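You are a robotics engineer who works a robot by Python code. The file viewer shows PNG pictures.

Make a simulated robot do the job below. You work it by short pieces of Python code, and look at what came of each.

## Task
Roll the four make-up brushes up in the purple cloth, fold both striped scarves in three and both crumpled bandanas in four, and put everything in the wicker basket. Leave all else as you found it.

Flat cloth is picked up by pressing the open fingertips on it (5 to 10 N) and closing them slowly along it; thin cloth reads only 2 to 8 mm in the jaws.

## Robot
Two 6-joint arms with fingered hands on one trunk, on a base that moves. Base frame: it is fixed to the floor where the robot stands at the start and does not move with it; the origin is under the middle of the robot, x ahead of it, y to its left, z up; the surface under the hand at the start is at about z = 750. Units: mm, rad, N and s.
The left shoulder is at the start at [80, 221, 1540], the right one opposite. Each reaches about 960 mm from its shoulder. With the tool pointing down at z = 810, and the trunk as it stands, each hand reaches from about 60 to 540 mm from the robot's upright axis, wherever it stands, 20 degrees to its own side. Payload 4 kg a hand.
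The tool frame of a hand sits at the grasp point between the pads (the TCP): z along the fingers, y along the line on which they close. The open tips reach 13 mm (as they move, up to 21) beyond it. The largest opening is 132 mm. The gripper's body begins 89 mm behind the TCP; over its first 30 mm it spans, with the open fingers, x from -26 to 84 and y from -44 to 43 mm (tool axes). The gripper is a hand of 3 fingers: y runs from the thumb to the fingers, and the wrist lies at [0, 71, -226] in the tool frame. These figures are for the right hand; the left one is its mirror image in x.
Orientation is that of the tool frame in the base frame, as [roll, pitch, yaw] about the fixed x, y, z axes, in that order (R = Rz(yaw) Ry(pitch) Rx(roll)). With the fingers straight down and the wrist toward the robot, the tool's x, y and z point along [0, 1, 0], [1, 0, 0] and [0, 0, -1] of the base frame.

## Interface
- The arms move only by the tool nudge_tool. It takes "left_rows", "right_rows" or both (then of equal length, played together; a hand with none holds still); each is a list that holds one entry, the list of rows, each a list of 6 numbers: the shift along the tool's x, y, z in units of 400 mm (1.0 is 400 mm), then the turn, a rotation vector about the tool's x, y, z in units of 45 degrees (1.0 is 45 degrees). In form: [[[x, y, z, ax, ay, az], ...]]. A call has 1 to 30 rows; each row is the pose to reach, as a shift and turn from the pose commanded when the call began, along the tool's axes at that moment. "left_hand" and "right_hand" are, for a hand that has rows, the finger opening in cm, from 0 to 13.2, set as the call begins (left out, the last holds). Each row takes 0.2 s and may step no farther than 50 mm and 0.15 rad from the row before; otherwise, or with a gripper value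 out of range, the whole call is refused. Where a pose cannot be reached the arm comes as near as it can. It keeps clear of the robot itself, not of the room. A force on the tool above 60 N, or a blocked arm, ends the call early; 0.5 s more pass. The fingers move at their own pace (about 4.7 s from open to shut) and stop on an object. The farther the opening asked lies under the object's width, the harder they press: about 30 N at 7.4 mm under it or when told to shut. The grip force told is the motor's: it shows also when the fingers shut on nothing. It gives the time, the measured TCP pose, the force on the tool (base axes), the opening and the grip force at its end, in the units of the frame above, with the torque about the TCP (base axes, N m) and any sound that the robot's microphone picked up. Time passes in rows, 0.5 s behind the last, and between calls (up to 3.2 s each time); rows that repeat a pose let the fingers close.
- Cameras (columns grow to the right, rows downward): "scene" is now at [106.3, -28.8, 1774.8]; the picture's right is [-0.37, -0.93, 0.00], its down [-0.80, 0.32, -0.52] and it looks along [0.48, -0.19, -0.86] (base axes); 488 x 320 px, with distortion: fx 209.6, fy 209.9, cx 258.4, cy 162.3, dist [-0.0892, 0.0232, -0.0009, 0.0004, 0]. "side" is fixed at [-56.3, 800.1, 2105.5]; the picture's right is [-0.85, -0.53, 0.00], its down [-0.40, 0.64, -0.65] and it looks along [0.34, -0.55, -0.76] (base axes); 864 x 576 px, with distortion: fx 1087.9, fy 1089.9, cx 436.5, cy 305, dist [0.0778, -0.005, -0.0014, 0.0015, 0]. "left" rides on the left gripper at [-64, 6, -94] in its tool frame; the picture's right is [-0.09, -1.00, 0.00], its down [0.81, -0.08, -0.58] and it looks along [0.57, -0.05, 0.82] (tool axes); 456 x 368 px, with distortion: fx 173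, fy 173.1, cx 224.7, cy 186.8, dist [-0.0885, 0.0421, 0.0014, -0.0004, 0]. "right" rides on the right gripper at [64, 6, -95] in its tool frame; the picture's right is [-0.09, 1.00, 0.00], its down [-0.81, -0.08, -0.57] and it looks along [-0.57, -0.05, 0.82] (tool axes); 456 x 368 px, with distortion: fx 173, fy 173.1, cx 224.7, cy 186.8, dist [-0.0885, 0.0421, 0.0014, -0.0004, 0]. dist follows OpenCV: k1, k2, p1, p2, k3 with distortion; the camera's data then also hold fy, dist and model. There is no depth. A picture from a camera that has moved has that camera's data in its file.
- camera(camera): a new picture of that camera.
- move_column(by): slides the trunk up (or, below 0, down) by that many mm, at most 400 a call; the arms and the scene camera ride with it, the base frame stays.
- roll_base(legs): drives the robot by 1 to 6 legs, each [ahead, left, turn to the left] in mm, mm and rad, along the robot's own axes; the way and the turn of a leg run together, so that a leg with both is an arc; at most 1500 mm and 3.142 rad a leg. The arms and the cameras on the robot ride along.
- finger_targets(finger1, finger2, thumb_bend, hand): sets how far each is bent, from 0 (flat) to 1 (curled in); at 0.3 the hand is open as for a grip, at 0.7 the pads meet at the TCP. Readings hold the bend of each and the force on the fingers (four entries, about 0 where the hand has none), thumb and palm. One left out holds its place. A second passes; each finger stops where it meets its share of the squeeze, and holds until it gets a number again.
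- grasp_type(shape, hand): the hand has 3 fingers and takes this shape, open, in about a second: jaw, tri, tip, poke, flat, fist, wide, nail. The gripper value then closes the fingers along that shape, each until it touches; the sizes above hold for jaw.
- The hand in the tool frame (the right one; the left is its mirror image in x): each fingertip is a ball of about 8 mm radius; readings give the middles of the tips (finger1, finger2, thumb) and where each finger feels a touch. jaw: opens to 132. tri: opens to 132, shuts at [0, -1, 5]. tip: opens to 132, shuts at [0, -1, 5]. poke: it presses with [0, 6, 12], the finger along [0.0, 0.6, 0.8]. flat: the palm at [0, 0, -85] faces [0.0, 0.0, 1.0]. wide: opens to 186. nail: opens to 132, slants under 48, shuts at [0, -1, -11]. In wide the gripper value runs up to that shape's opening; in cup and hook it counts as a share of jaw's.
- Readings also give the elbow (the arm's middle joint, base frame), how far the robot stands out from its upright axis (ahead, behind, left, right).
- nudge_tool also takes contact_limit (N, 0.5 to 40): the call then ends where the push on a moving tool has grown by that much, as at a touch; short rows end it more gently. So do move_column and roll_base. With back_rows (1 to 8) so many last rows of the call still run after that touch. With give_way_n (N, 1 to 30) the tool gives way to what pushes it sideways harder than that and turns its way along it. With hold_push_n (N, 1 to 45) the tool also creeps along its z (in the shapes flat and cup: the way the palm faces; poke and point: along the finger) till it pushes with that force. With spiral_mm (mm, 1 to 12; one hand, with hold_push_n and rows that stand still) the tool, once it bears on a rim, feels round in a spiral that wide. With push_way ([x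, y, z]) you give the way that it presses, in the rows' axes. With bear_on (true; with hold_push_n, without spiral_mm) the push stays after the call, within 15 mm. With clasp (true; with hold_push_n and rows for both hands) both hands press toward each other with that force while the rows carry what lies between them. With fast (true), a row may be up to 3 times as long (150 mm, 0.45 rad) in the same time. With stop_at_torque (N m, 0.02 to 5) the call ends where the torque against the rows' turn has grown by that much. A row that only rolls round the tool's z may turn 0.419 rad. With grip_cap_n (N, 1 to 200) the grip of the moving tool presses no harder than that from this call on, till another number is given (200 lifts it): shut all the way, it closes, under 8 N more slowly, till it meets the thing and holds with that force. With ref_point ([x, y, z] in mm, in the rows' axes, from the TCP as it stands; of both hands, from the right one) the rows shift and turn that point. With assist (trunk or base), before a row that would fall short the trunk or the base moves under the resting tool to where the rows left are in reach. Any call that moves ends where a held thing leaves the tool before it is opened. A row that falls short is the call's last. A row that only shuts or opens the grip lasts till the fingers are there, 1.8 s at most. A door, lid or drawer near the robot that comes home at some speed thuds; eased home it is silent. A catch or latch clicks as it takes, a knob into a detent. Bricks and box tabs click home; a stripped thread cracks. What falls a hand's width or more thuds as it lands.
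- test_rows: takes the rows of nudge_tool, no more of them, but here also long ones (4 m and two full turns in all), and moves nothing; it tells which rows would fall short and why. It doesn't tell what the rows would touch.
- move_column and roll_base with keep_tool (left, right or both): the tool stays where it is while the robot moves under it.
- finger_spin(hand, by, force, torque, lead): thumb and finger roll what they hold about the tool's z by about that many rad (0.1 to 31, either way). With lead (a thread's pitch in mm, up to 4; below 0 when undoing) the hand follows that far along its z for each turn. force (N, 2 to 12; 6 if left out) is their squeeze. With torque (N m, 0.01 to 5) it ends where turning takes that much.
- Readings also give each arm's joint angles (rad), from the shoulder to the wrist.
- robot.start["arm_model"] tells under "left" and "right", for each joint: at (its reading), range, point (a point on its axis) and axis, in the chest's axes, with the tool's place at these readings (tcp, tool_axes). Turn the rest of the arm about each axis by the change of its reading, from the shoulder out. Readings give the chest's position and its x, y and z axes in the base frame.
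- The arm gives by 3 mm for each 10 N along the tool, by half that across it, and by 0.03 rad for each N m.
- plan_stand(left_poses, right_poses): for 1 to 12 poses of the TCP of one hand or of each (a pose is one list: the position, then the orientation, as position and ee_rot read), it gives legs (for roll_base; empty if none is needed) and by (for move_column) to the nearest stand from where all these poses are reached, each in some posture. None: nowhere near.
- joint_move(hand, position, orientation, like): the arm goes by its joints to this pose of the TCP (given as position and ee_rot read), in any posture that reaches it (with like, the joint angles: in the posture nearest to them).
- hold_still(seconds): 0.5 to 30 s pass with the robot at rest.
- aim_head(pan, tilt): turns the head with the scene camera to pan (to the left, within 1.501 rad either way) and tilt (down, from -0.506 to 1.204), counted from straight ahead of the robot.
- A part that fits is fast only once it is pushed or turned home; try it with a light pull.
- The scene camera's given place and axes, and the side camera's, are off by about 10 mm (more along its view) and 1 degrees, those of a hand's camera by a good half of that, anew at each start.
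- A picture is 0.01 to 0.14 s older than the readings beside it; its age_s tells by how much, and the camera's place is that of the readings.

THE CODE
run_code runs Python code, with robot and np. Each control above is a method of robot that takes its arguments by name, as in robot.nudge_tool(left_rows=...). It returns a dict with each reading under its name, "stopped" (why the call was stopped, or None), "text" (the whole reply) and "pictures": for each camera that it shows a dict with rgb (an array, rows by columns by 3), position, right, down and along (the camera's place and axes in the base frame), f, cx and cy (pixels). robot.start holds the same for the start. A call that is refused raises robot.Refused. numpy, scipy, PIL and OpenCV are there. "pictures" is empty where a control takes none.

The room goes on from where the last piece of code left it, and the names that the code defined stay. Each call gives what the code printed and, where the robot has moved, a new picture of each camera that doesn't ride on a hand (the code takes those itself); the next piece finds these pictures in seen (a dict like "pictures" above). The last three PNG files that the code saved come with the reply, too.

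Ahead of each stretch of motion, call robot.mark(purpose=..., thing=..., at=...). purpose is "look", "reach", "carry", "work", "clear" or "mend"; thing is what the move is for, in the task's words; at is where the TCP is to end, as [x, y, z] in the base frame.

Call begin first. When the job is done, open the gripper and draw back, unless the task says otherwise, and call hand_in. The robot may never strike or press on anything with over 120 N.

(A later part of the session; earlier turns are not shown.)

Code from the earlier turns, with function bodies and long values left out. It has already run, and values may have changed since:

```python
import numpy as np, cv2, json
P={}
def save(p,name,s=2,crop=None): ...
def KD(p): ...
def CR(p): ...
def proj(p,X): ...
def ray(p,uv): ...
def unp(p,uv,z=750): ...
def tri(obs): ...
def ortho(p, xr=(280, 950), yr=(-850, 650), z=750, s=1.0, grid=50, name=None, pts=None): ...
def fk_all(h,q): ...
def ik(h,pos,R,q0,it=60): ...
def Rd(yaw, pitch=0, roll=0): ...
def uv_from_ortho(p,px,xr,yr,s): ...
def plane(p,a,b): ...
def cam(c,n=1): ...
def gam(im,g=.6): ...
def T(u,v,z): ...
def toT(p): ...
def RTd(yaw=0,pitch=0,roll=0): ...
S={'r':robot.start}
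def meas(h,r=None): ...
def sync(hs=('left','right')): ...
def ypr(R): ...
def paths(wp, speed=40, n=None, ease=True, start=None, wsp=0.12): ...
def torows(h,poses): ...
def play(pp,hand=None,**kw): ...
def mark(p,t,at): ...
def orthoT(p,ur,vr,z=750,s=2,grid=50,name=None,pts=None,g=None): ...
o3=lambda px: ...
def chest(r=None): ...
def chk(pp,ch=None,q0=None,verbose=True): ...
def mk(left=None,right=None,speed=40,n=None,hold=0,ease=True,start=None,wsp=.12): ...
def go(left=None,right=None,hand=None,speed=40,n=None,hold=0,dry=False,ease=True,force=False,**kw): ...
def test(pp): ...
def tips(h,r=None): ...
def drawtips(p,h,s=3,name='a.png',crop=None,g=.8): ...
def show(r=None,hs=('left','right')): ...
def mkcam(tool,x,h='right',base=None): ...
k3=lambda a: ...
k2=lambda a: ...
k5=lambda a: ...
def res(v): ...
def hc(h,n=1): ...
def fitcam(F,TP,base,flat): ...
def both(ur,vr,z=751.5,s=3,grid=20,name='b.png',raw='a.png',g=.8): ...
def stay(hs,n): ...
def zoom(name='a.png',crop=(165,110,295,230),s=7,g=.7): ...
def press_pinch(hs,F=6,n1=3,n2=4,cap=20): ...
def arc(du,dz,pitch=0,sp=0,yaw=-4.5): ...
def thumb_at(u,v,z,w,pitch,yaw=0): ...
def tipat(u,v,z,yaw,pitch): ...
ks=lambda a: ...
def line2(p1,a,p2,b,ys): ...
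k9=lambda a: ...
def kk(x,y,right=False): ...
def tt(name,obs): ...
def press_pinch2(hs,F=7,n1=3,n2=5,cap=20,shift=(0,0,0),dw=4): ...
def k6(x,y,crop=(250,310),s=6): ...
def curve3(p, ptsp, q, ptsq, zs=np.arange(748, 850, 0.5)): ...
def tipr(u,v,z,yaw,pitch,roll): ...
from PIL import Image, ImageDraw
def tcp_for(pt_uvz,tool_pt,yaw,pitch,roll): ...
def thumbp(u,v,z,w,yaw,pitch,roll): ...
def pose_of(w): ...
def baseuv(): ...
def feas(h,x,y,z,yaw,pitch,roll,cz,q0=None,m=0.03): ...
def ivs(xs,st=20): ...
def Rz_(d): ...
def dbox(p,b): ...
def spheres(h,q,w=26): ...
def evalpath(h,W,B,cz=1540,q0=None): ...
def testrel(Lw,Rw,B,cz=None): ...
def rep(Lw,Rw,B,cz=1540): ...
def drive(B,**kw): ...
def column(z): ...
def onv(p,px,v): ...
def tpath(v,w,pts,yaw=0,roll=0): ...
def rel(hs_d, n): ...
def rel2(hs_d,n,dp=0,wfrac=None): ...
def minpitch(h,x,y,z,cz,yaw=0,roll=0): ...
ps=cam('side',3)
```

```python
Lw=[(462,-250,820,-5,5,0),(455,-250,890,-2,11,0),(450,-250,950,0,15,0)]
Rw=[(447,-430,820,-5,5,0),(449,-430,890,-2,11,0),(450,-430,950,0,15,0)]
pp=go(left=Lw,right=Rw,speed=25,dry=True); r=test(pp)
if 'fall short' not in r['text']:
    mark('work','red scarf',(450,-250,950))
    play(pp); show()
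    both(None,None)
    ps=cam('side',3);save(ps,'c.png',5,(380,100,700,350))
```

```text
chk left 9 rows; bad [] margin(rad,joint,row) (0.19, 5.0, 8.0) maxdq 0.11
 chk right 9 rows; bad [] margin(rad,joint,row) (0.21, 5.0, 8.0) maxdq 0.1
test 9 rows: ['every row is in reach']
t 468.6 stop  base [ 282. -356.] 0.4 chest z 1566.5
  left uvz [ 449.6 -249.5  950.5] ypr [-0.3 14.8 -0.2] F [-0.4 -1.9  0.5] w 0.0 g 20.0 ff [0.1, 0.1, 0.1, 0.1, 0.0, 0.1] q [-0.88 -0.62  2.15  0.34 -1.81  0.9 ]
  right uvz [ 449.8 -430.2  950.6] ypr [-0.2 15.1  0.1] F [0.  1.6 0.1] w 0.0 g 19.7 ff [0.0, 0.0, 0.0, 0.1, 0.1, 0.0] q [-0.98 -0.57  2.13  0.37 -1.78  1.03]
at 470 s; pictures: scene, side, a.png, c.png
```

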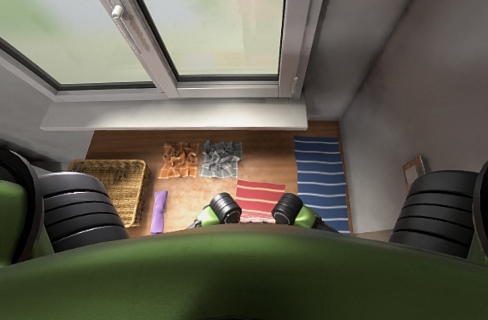

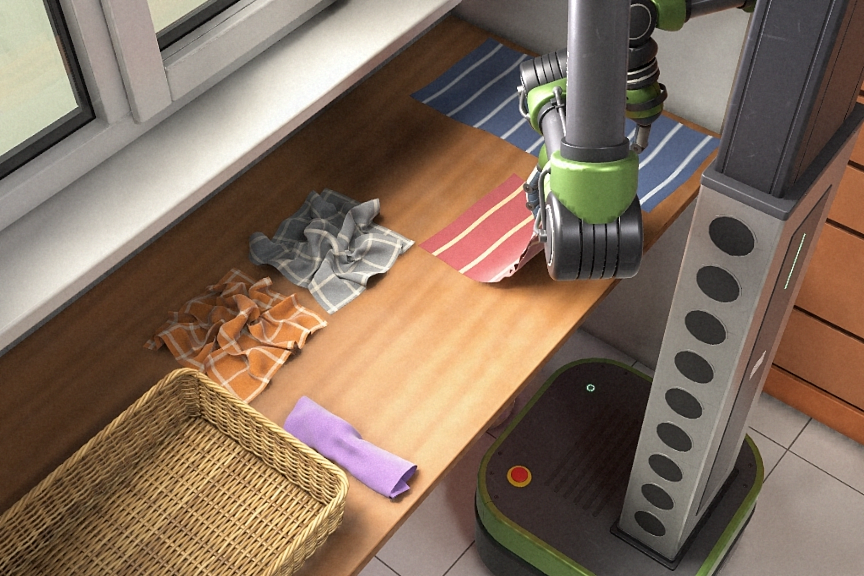

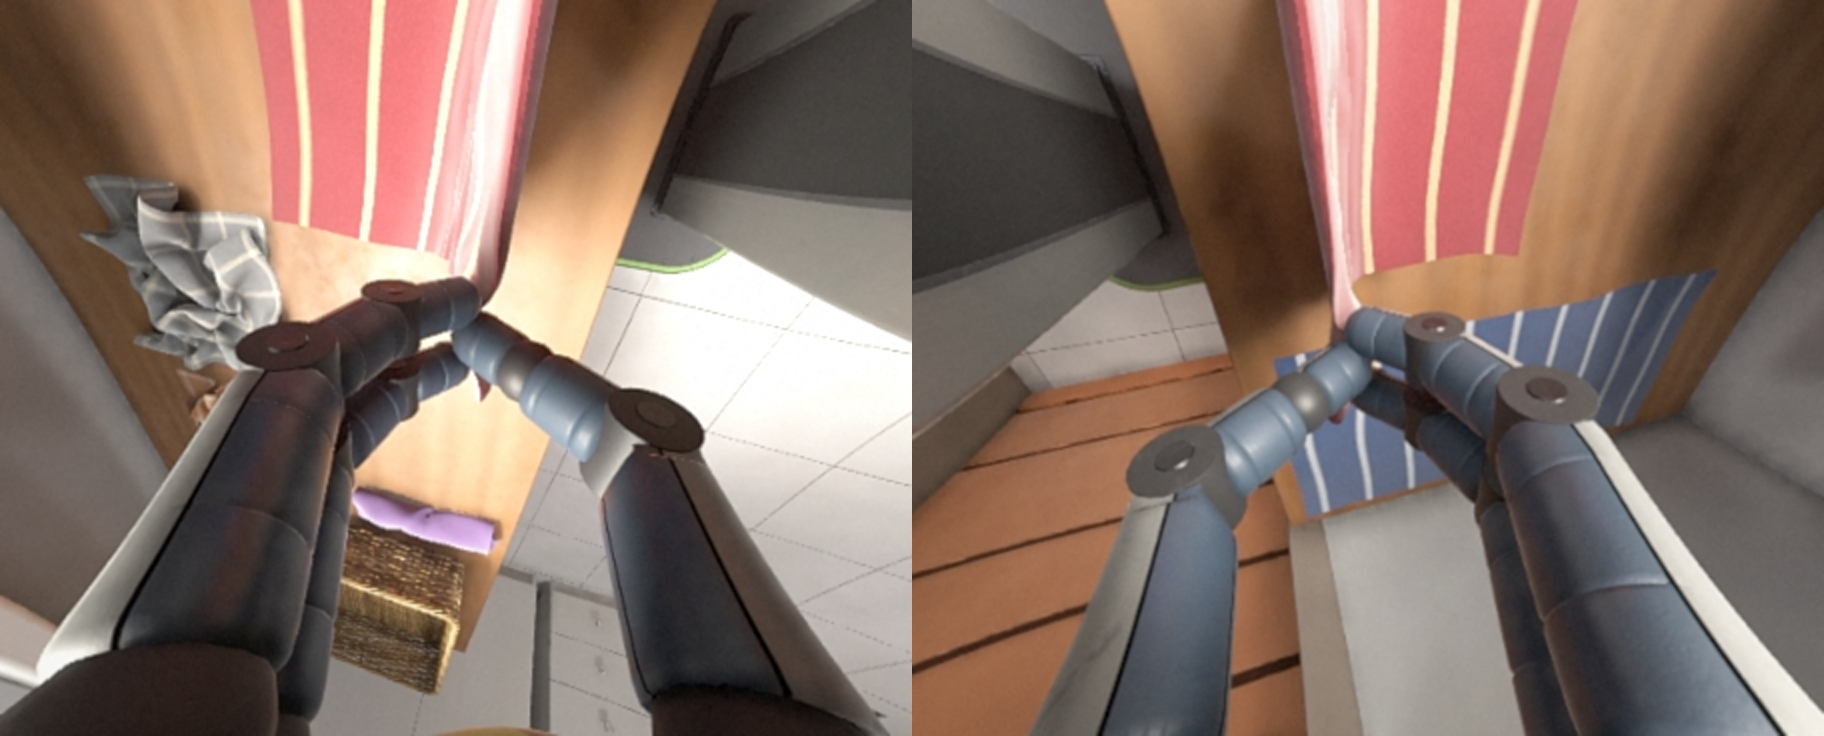

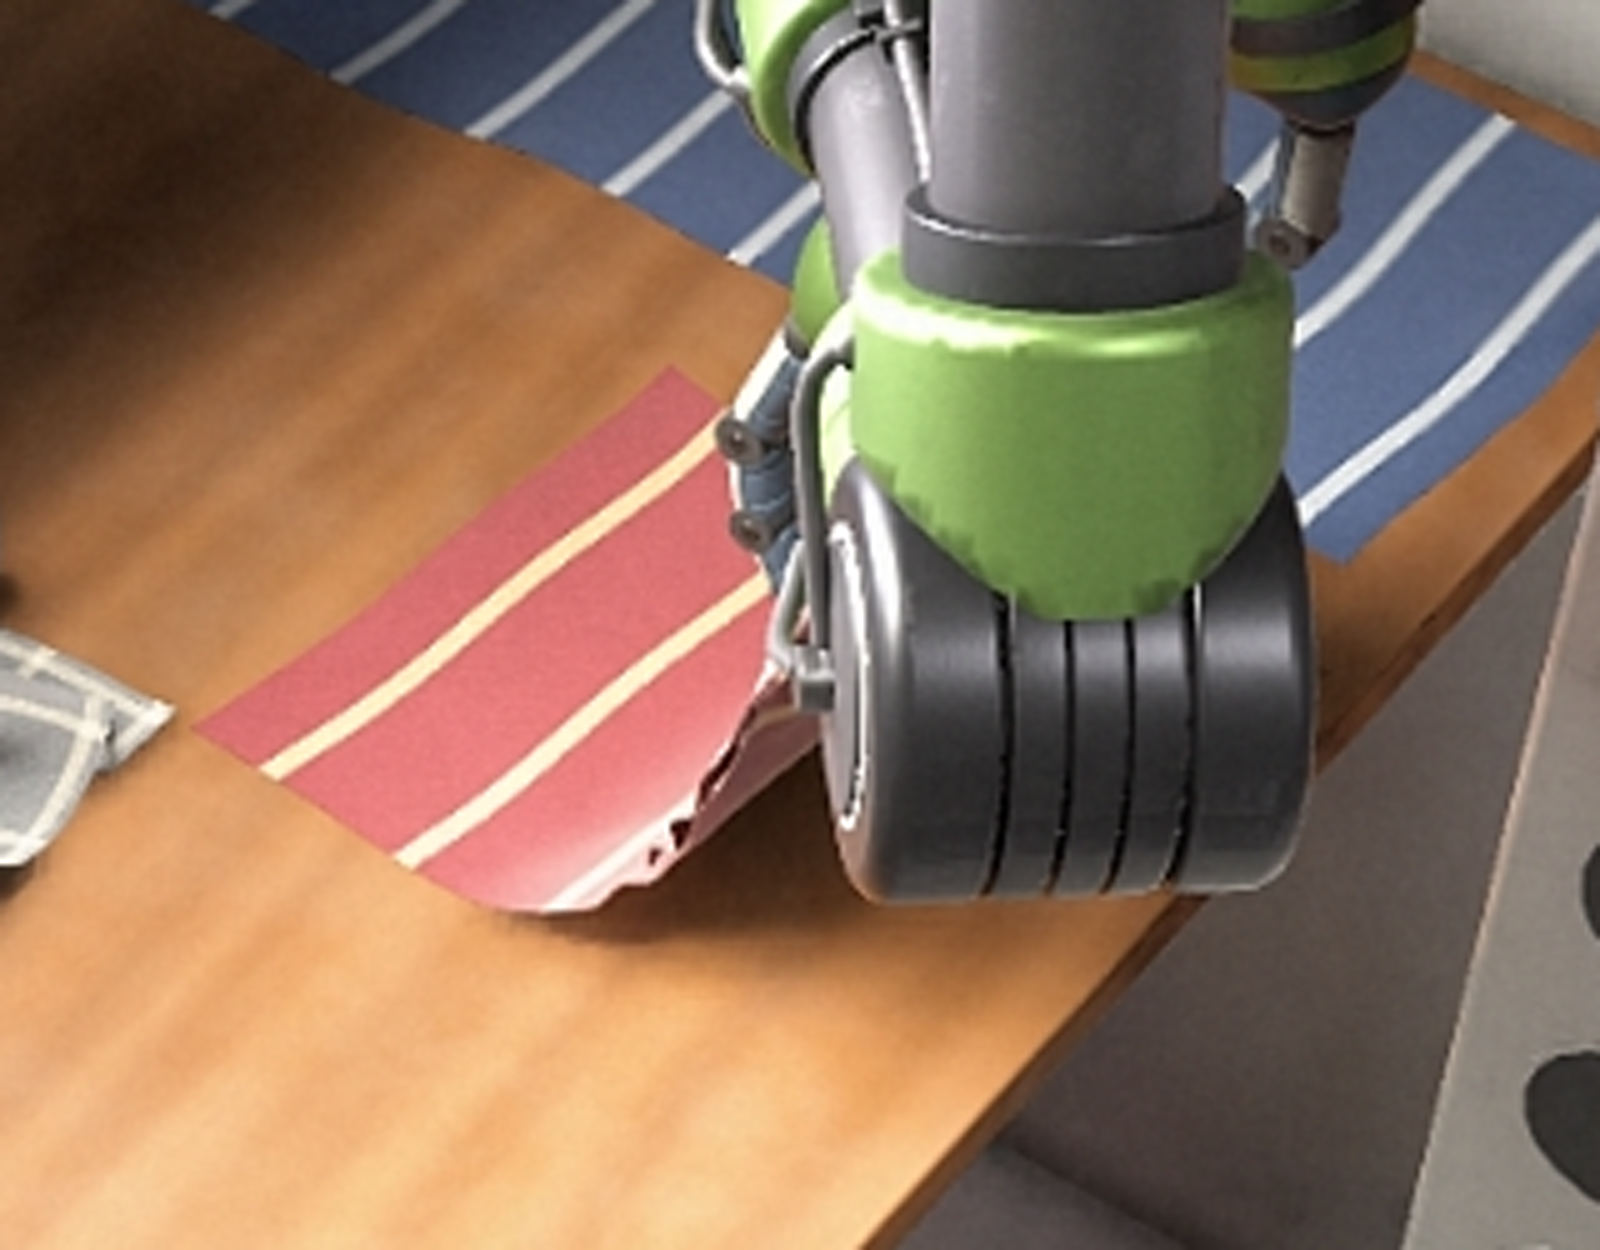

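```python
l=P['left'];r=P['right']
Image.fromarray(np.hstack([orthoT(l,(420,740),(-360,-180),752,3,20,g=.9),orthoT(r,(420,740),(-520,-340),752,3,20,g=.9)])).save('b.png')
orthoT(ps,(420,740),(-520,-180),752,3,20,name='c.png')
save(l,'a.png',5,(130,0,330,180))
```

```text
at 470 s; pictures: b.png, c.png, a.png
```

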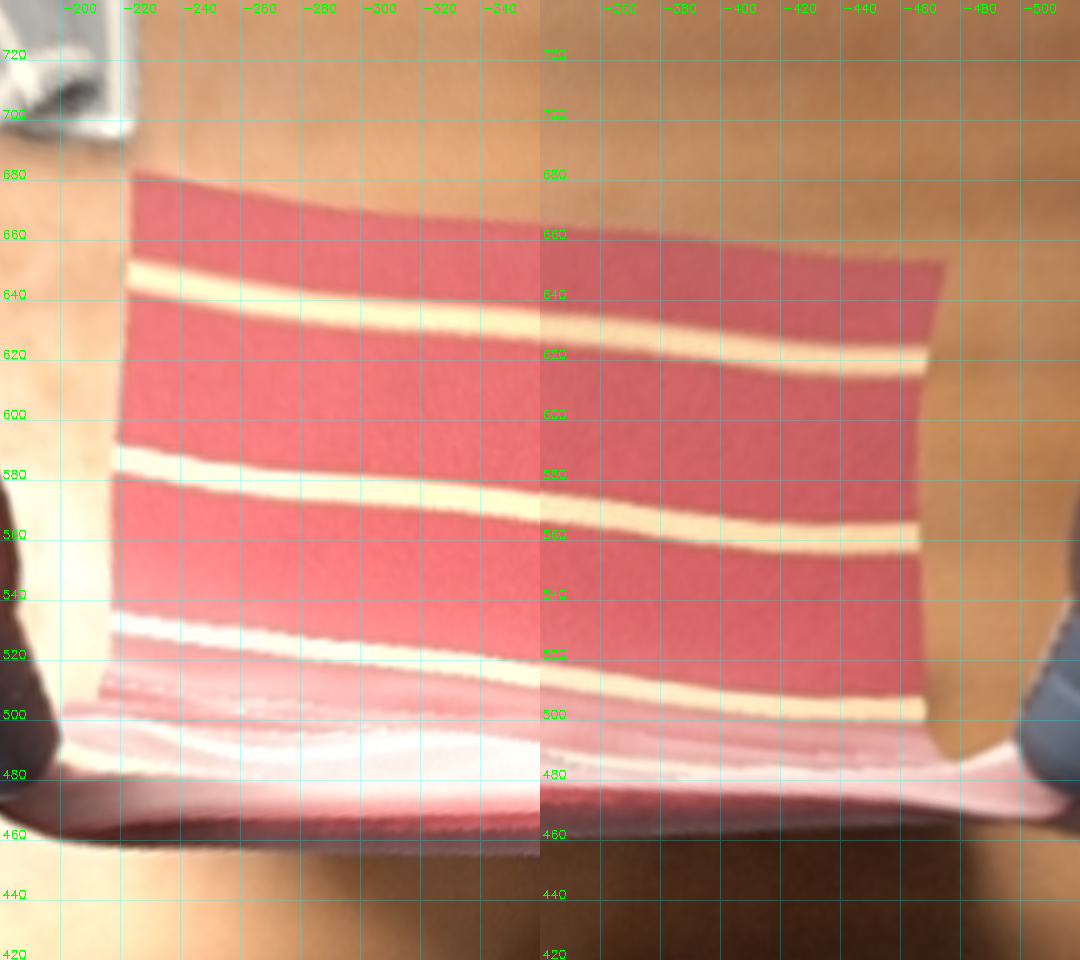

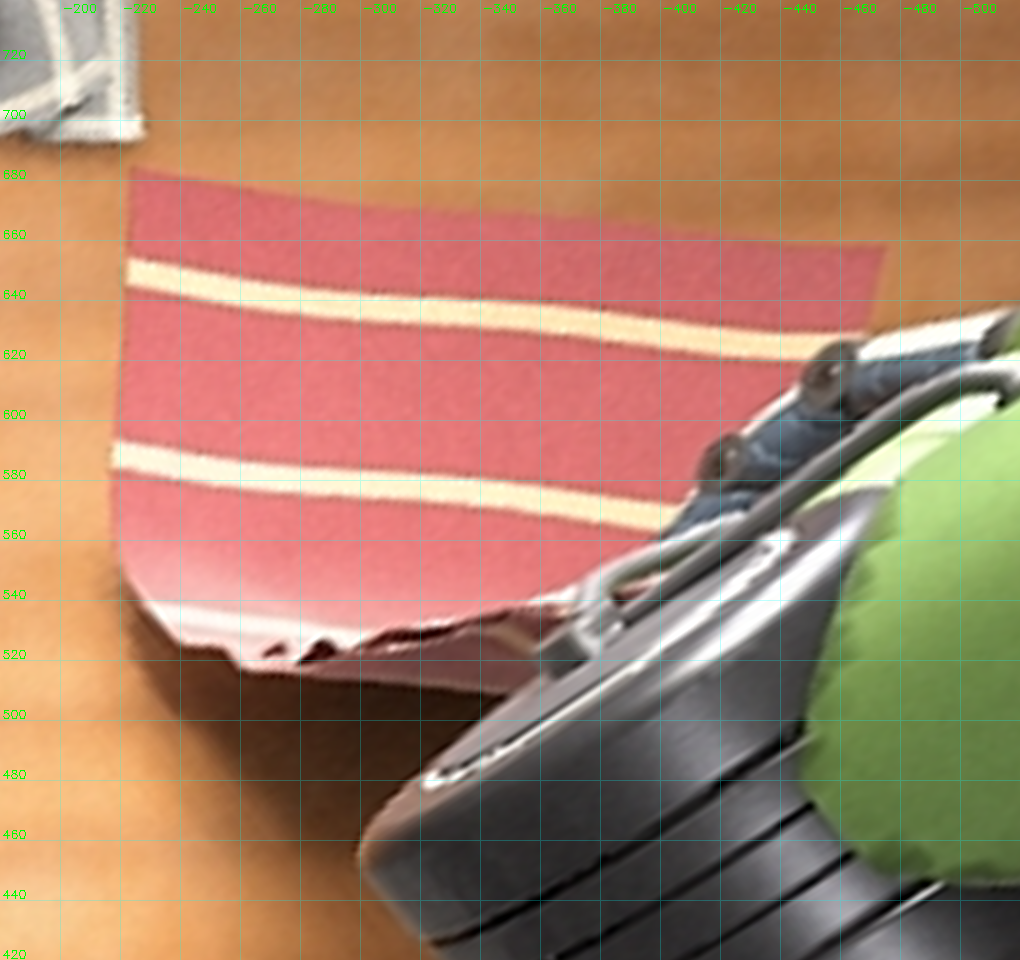

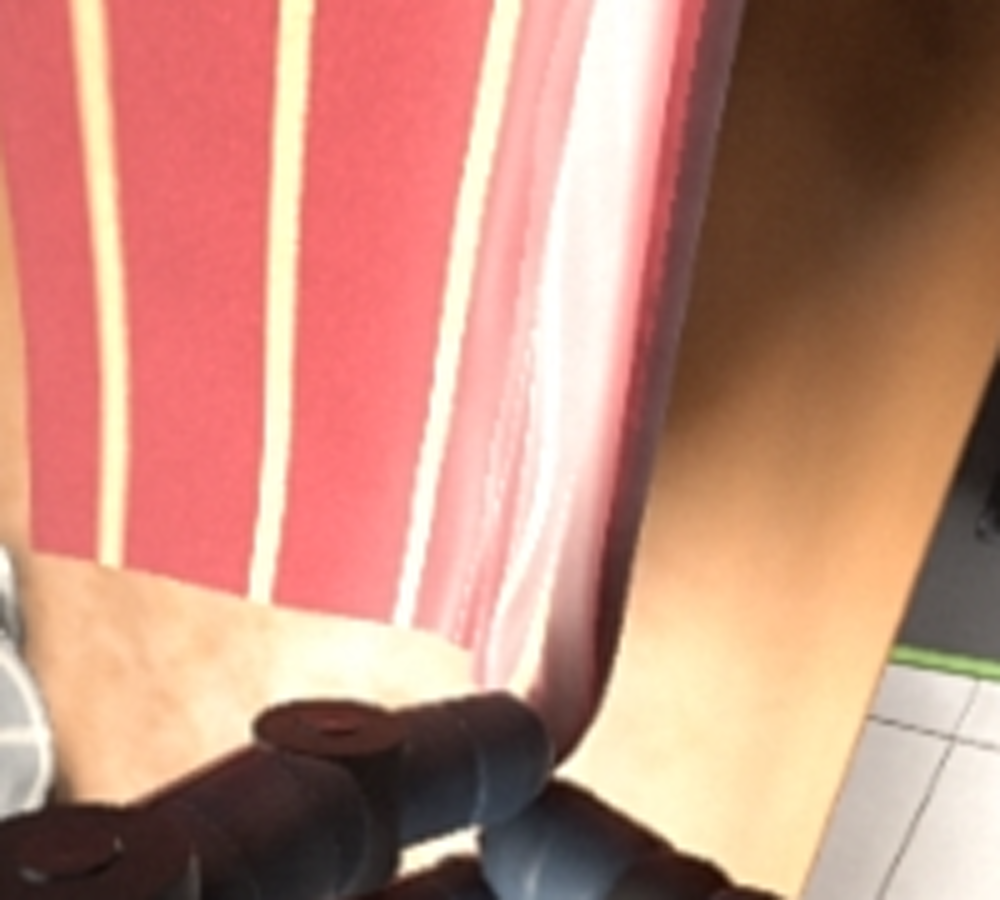

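```python
Lw=[(490,-252,947,-2,15,0),(520,-253,918,-3,14,0),(580,-256,858,-5,9,0)]
Rw=[(470,-432,947,-2,15,0),(498,-433,918,-3,14,0),(557,-436,858,-5,9,0)]
pp=go(left=Lw,right=Rw,speed=20,dry=True); r=test(pp)
if 'fall short' not in r['text']:
    mark('work','red scarf',(672,-260,776))
    play(pp); show()
    both(None,None)
    ps=cam('side',3);save(ps,'c.png',5,(380,100,700,350))
```

```text
chk left 10 rows; bad [] margin(rad,joint,row) (0.09, 5.0, 2.0) maxdq 0.08
 chk right 10 rows; bad [] margin(rad,joint,row) (0.18, 5.0, 2.0) maxdq 0.08
test 10 rows: ['every row is in reach']
t 475.3 stop  base [ 282. -356.] 0.4 chest z 1566.5
  left uvz [ 580.1 -256.2  857.9] ypr [-5.  9.  0.] F [-1.2 -2.8  0.3] w 0.0 g 20.0 ff [0.0, 0.1, 0.0, 0.1, 0.1, 0.1] q [-0.49 -0.22  1.61  0.2  -1.89  0.41]
  right uvz [ 557.9 -436.7  858.4] ypr [-5.1  9.  -0.1] F [-0.4  2.3  1. ] w 0.0 g 19.8 ff [0.1, 0.1, 0.0, 0.0, 0.0, 0.0] q [-0.52 -0.28  1.66  0.32 -1.81  0.62]
at 476 s; pictures: scene, side, a.png, c.png
```

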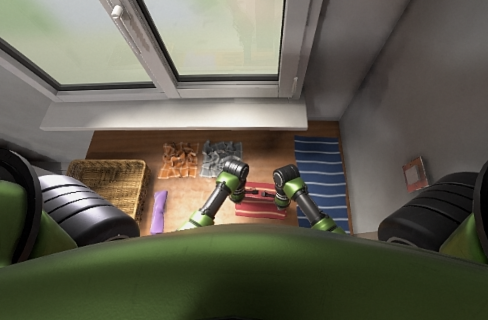

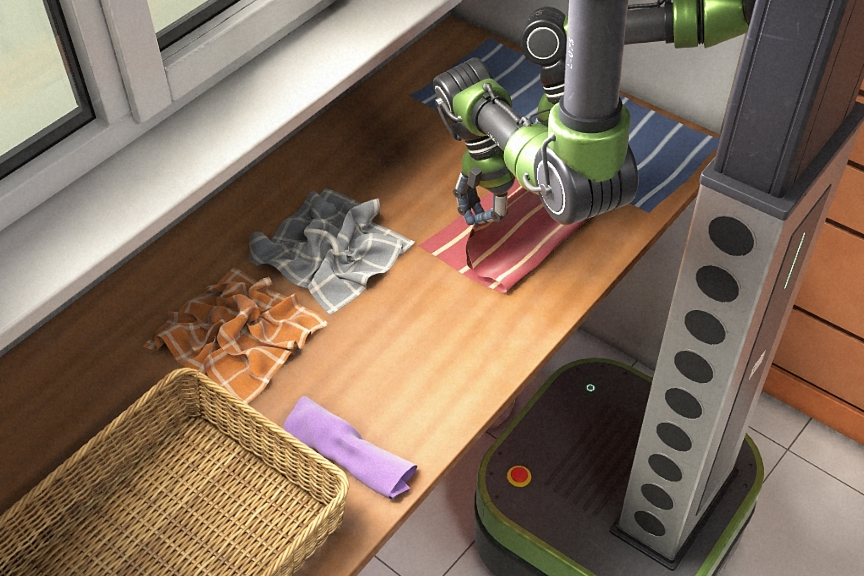

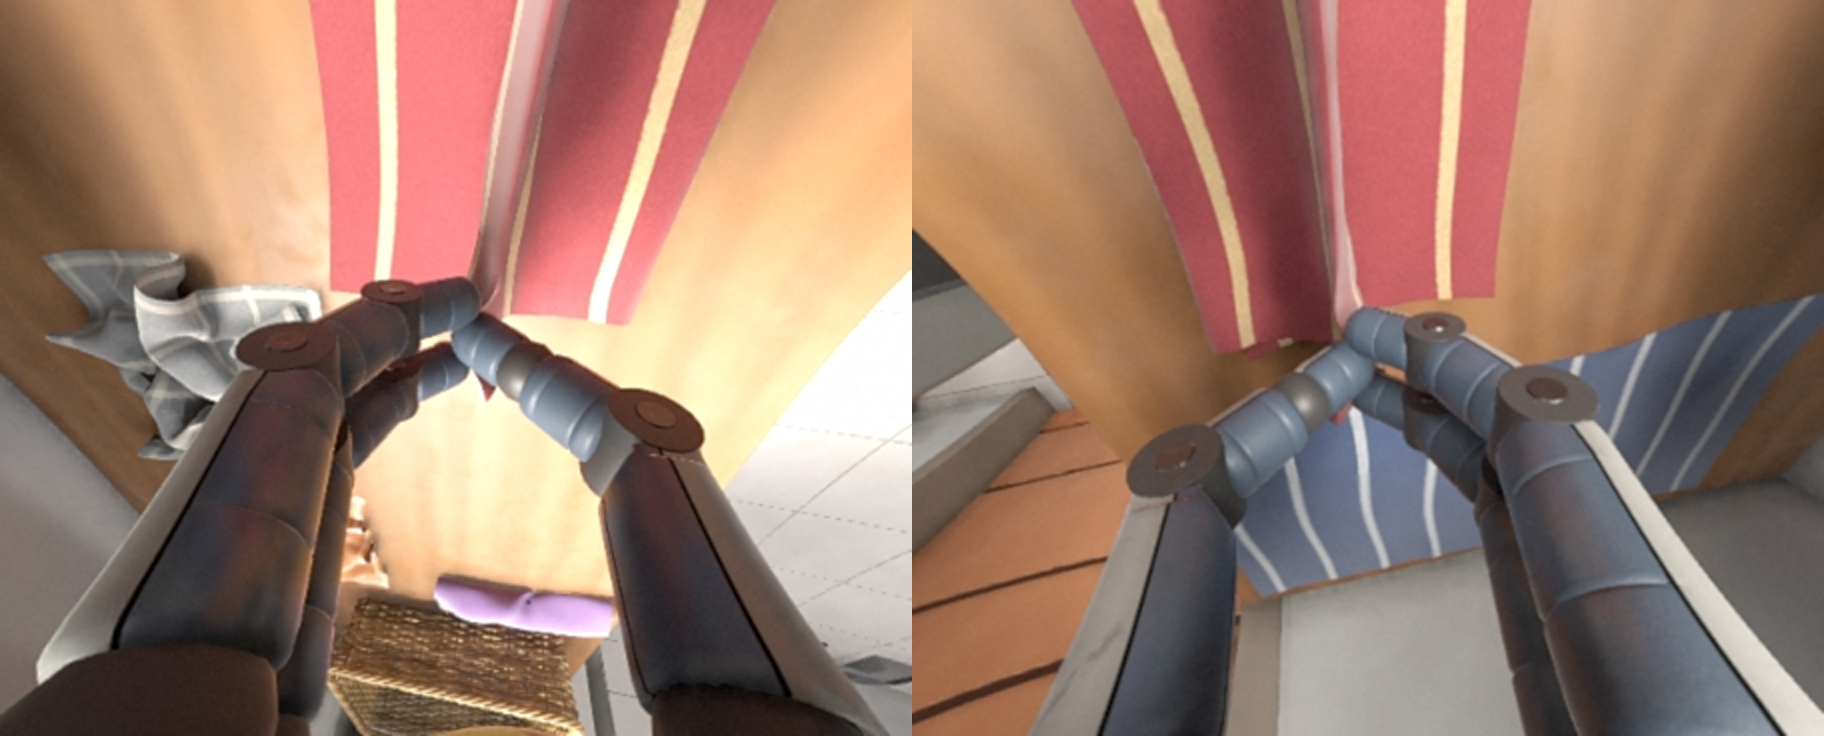

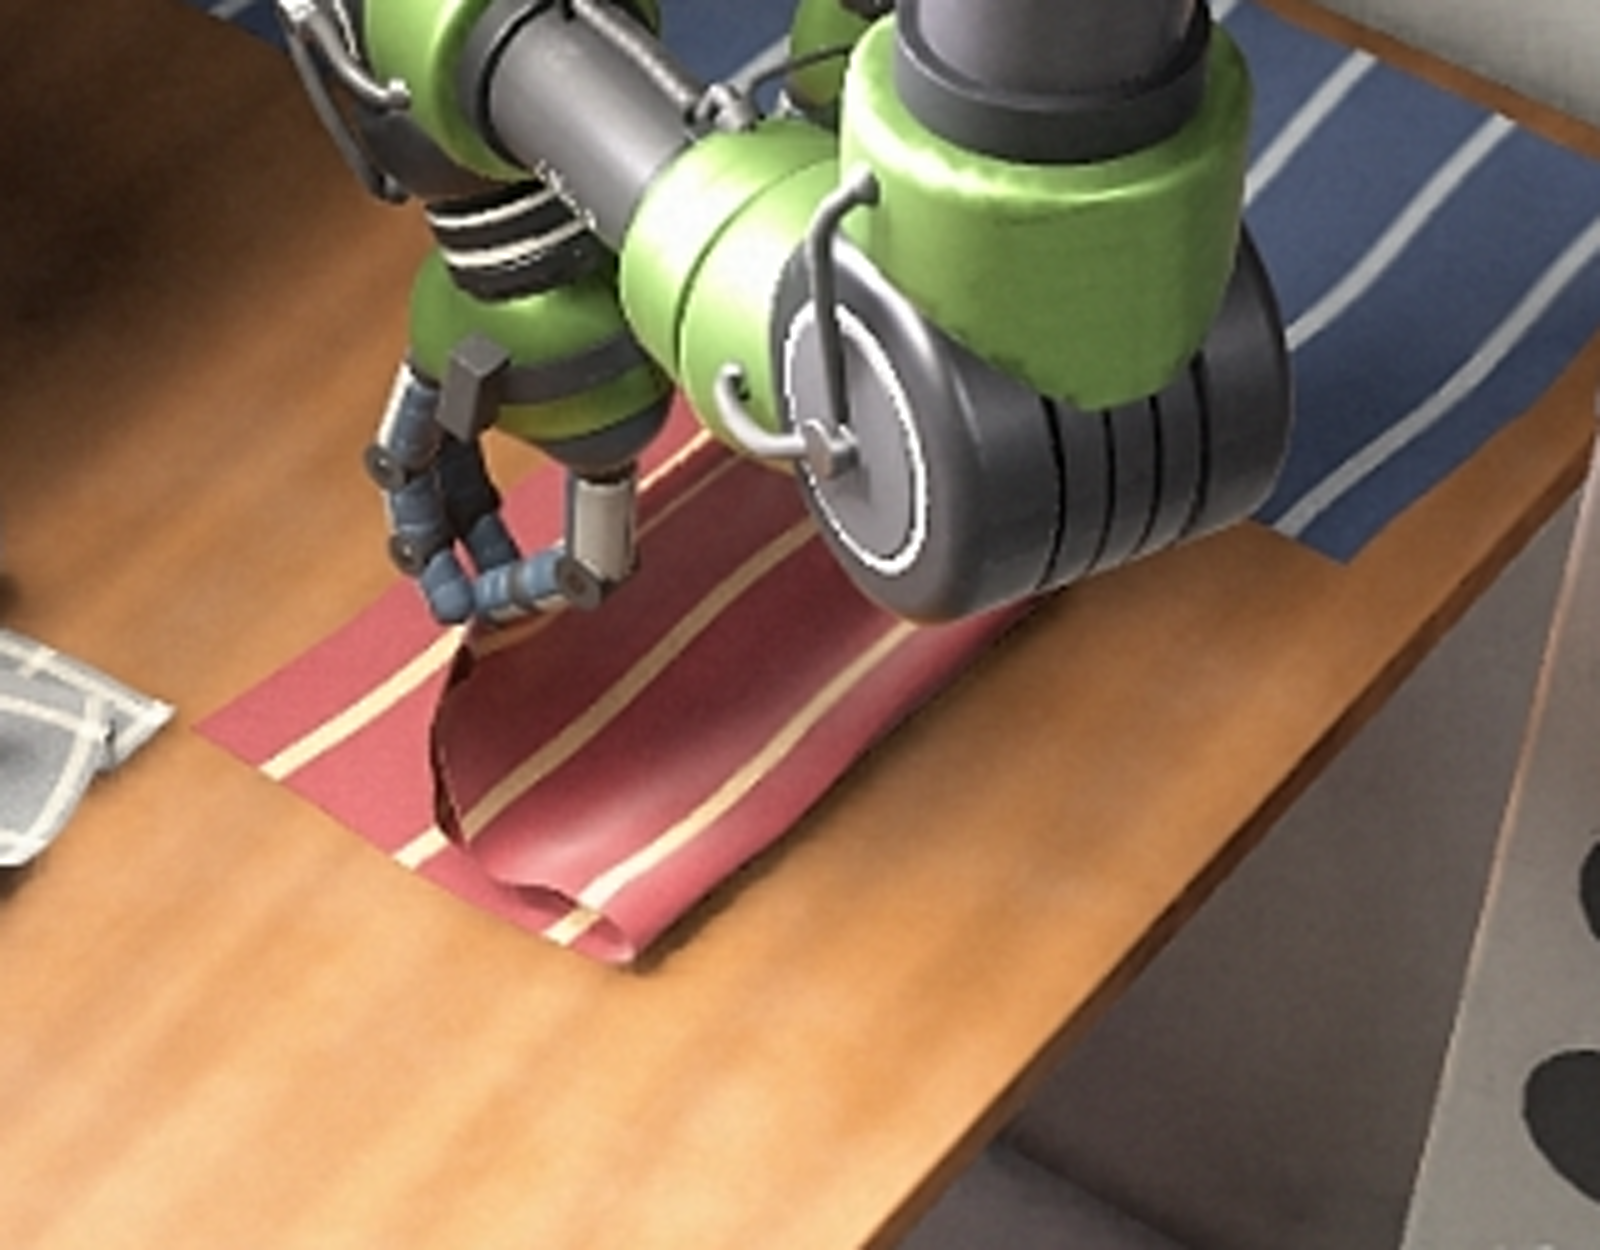

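```python
l=P['left'];r=P['right']
Image.fromarray(np.hstack([orthoT(l,(440,720),(-360,-180),757,3.5,20,g=.8),orthoT(r,(440,720),(-520,-340),757,3.5,20,g=.7)])).save('b.png')
save(gam(ps['rgb'],.8),'c.png',14,(450,235,530,305))
```

```text
at 476 s; pictures: b.png, c.png
```

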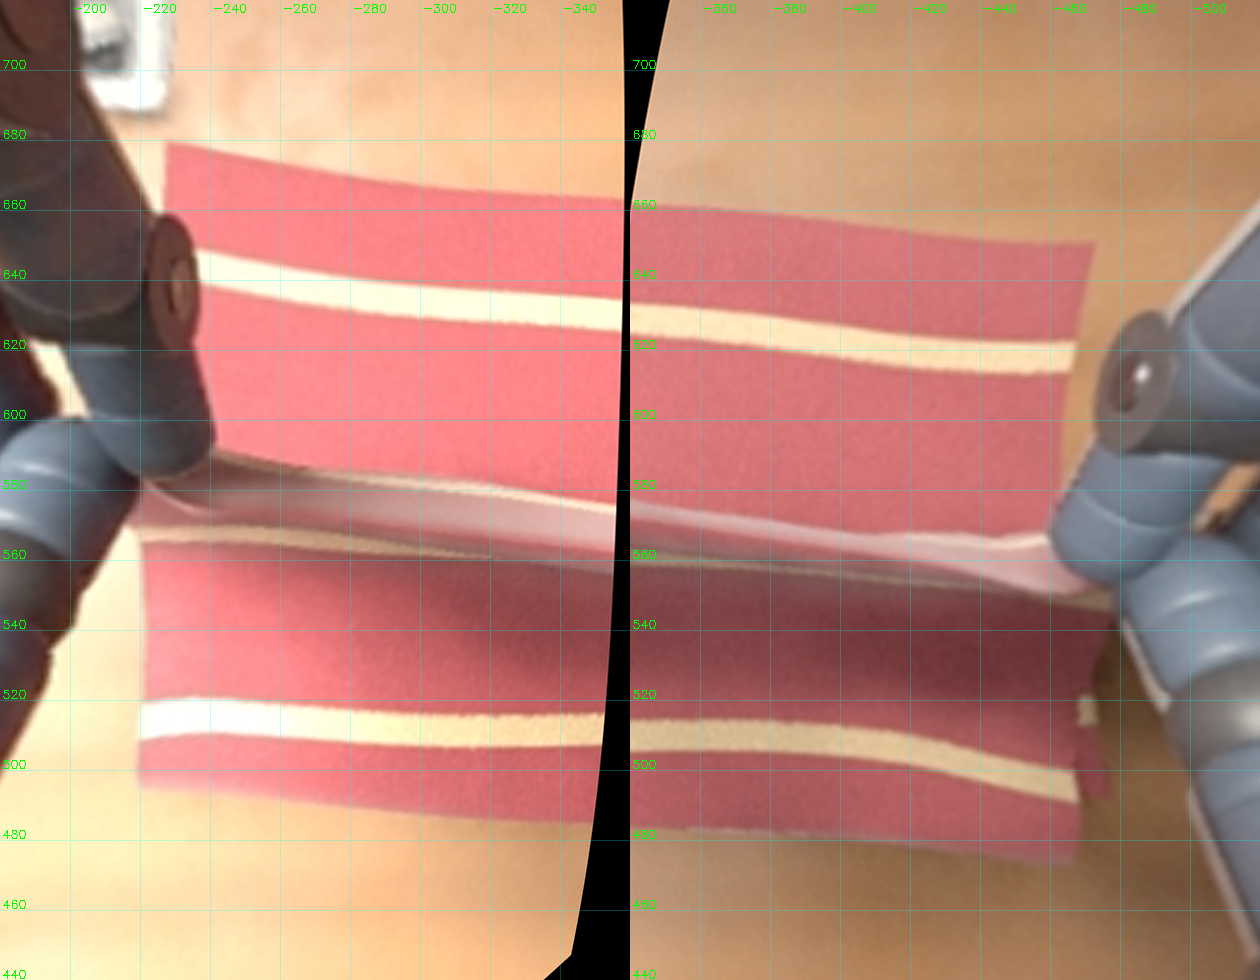

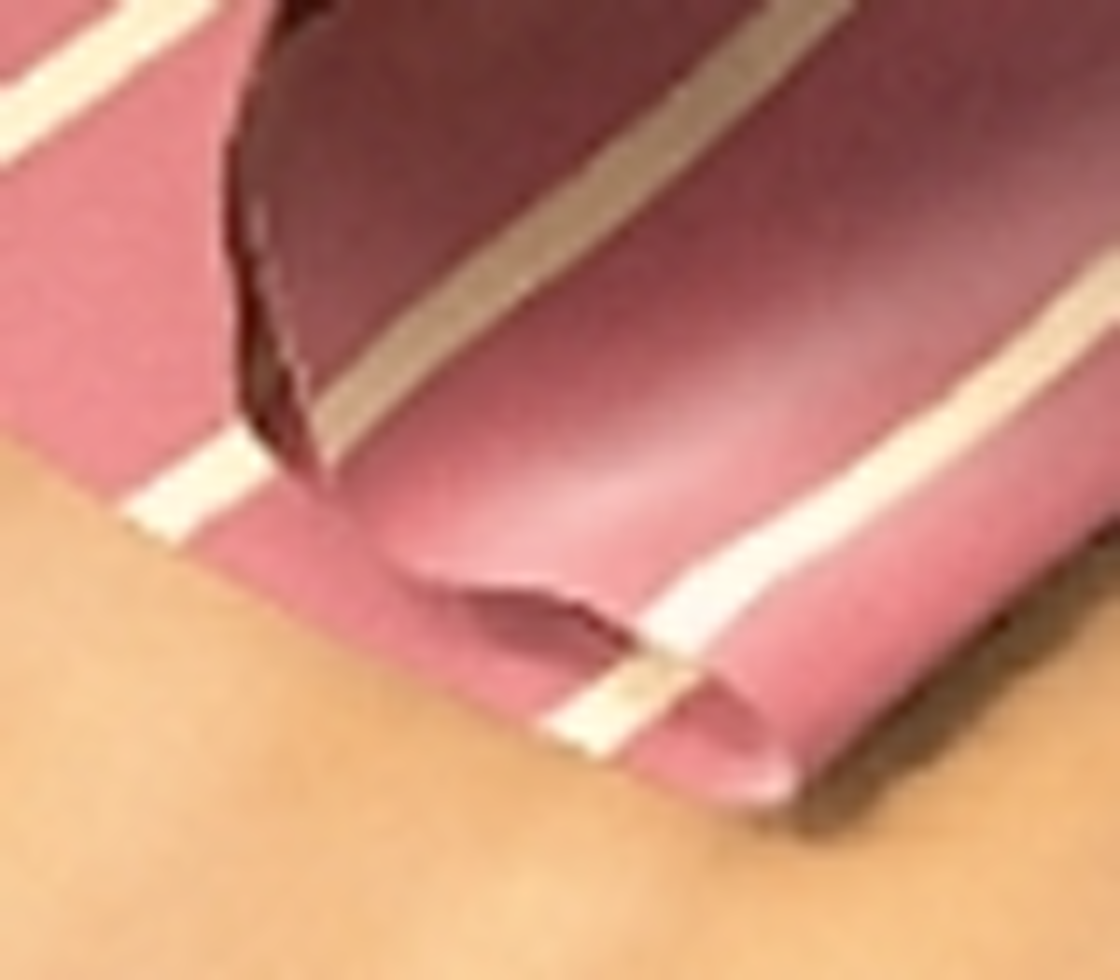

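```python
Lw=[(630,-258,812,-6,4,0),(670,-259,777,-6,0,0)]
Rw=[(608,-438,812,-6,4,0),(649,-439,777,-6,0,0)]
pp=go(left=Lw,right=Rw,speed=20,dry=True); r=test(pp)
if 'fall short' not in r['text']:
    play(pp); show()
    both((440,720),((-360,-180),(-520,-340)),z=757,s=3.5)
    ps=cam('side',3);save(ps,'c.png',5,(380,100,700,350))
```

```text
chk left 8 rows; bad [] margin(rad,joint,row) (0.12, 5.0, 0.0) maxdq 0.15
 chk right 8 rows; bad [] margin(rad,joint,row) (0.19, 5.0, 0.0) maxdq 0.13
test 8 rows: ['every row is in reach']
t 480.6 stop  base [ 282. -356.] 0.4 chest z 1566.5
  left uvz [ 670.  -259.9  776.5] ypr [-6.  -0.2 -0.1] F [-0.5 -1.9  0.3] w 0.0 g 19.7 ff [0.1, 0.0, 0.0, 0.0, 0.1, 0.0] q [-0.35  0.25  0.78  0.16 -1.71  0.2 ]
  right uvz [ 649.2 -440.   777.1] ypr [-6.3 -0.1  0.1] F [-1.1  1.6  0.3] w 0.0 g 20.3 ff [0.0, 0.0, 0.1, 0.1, 0.1, 0.0] q [-0.33  0.15  0.92  0.29 -1.71  0.39]
at 481 s; pictures: scene, side, a.png, b.png, c.png
```

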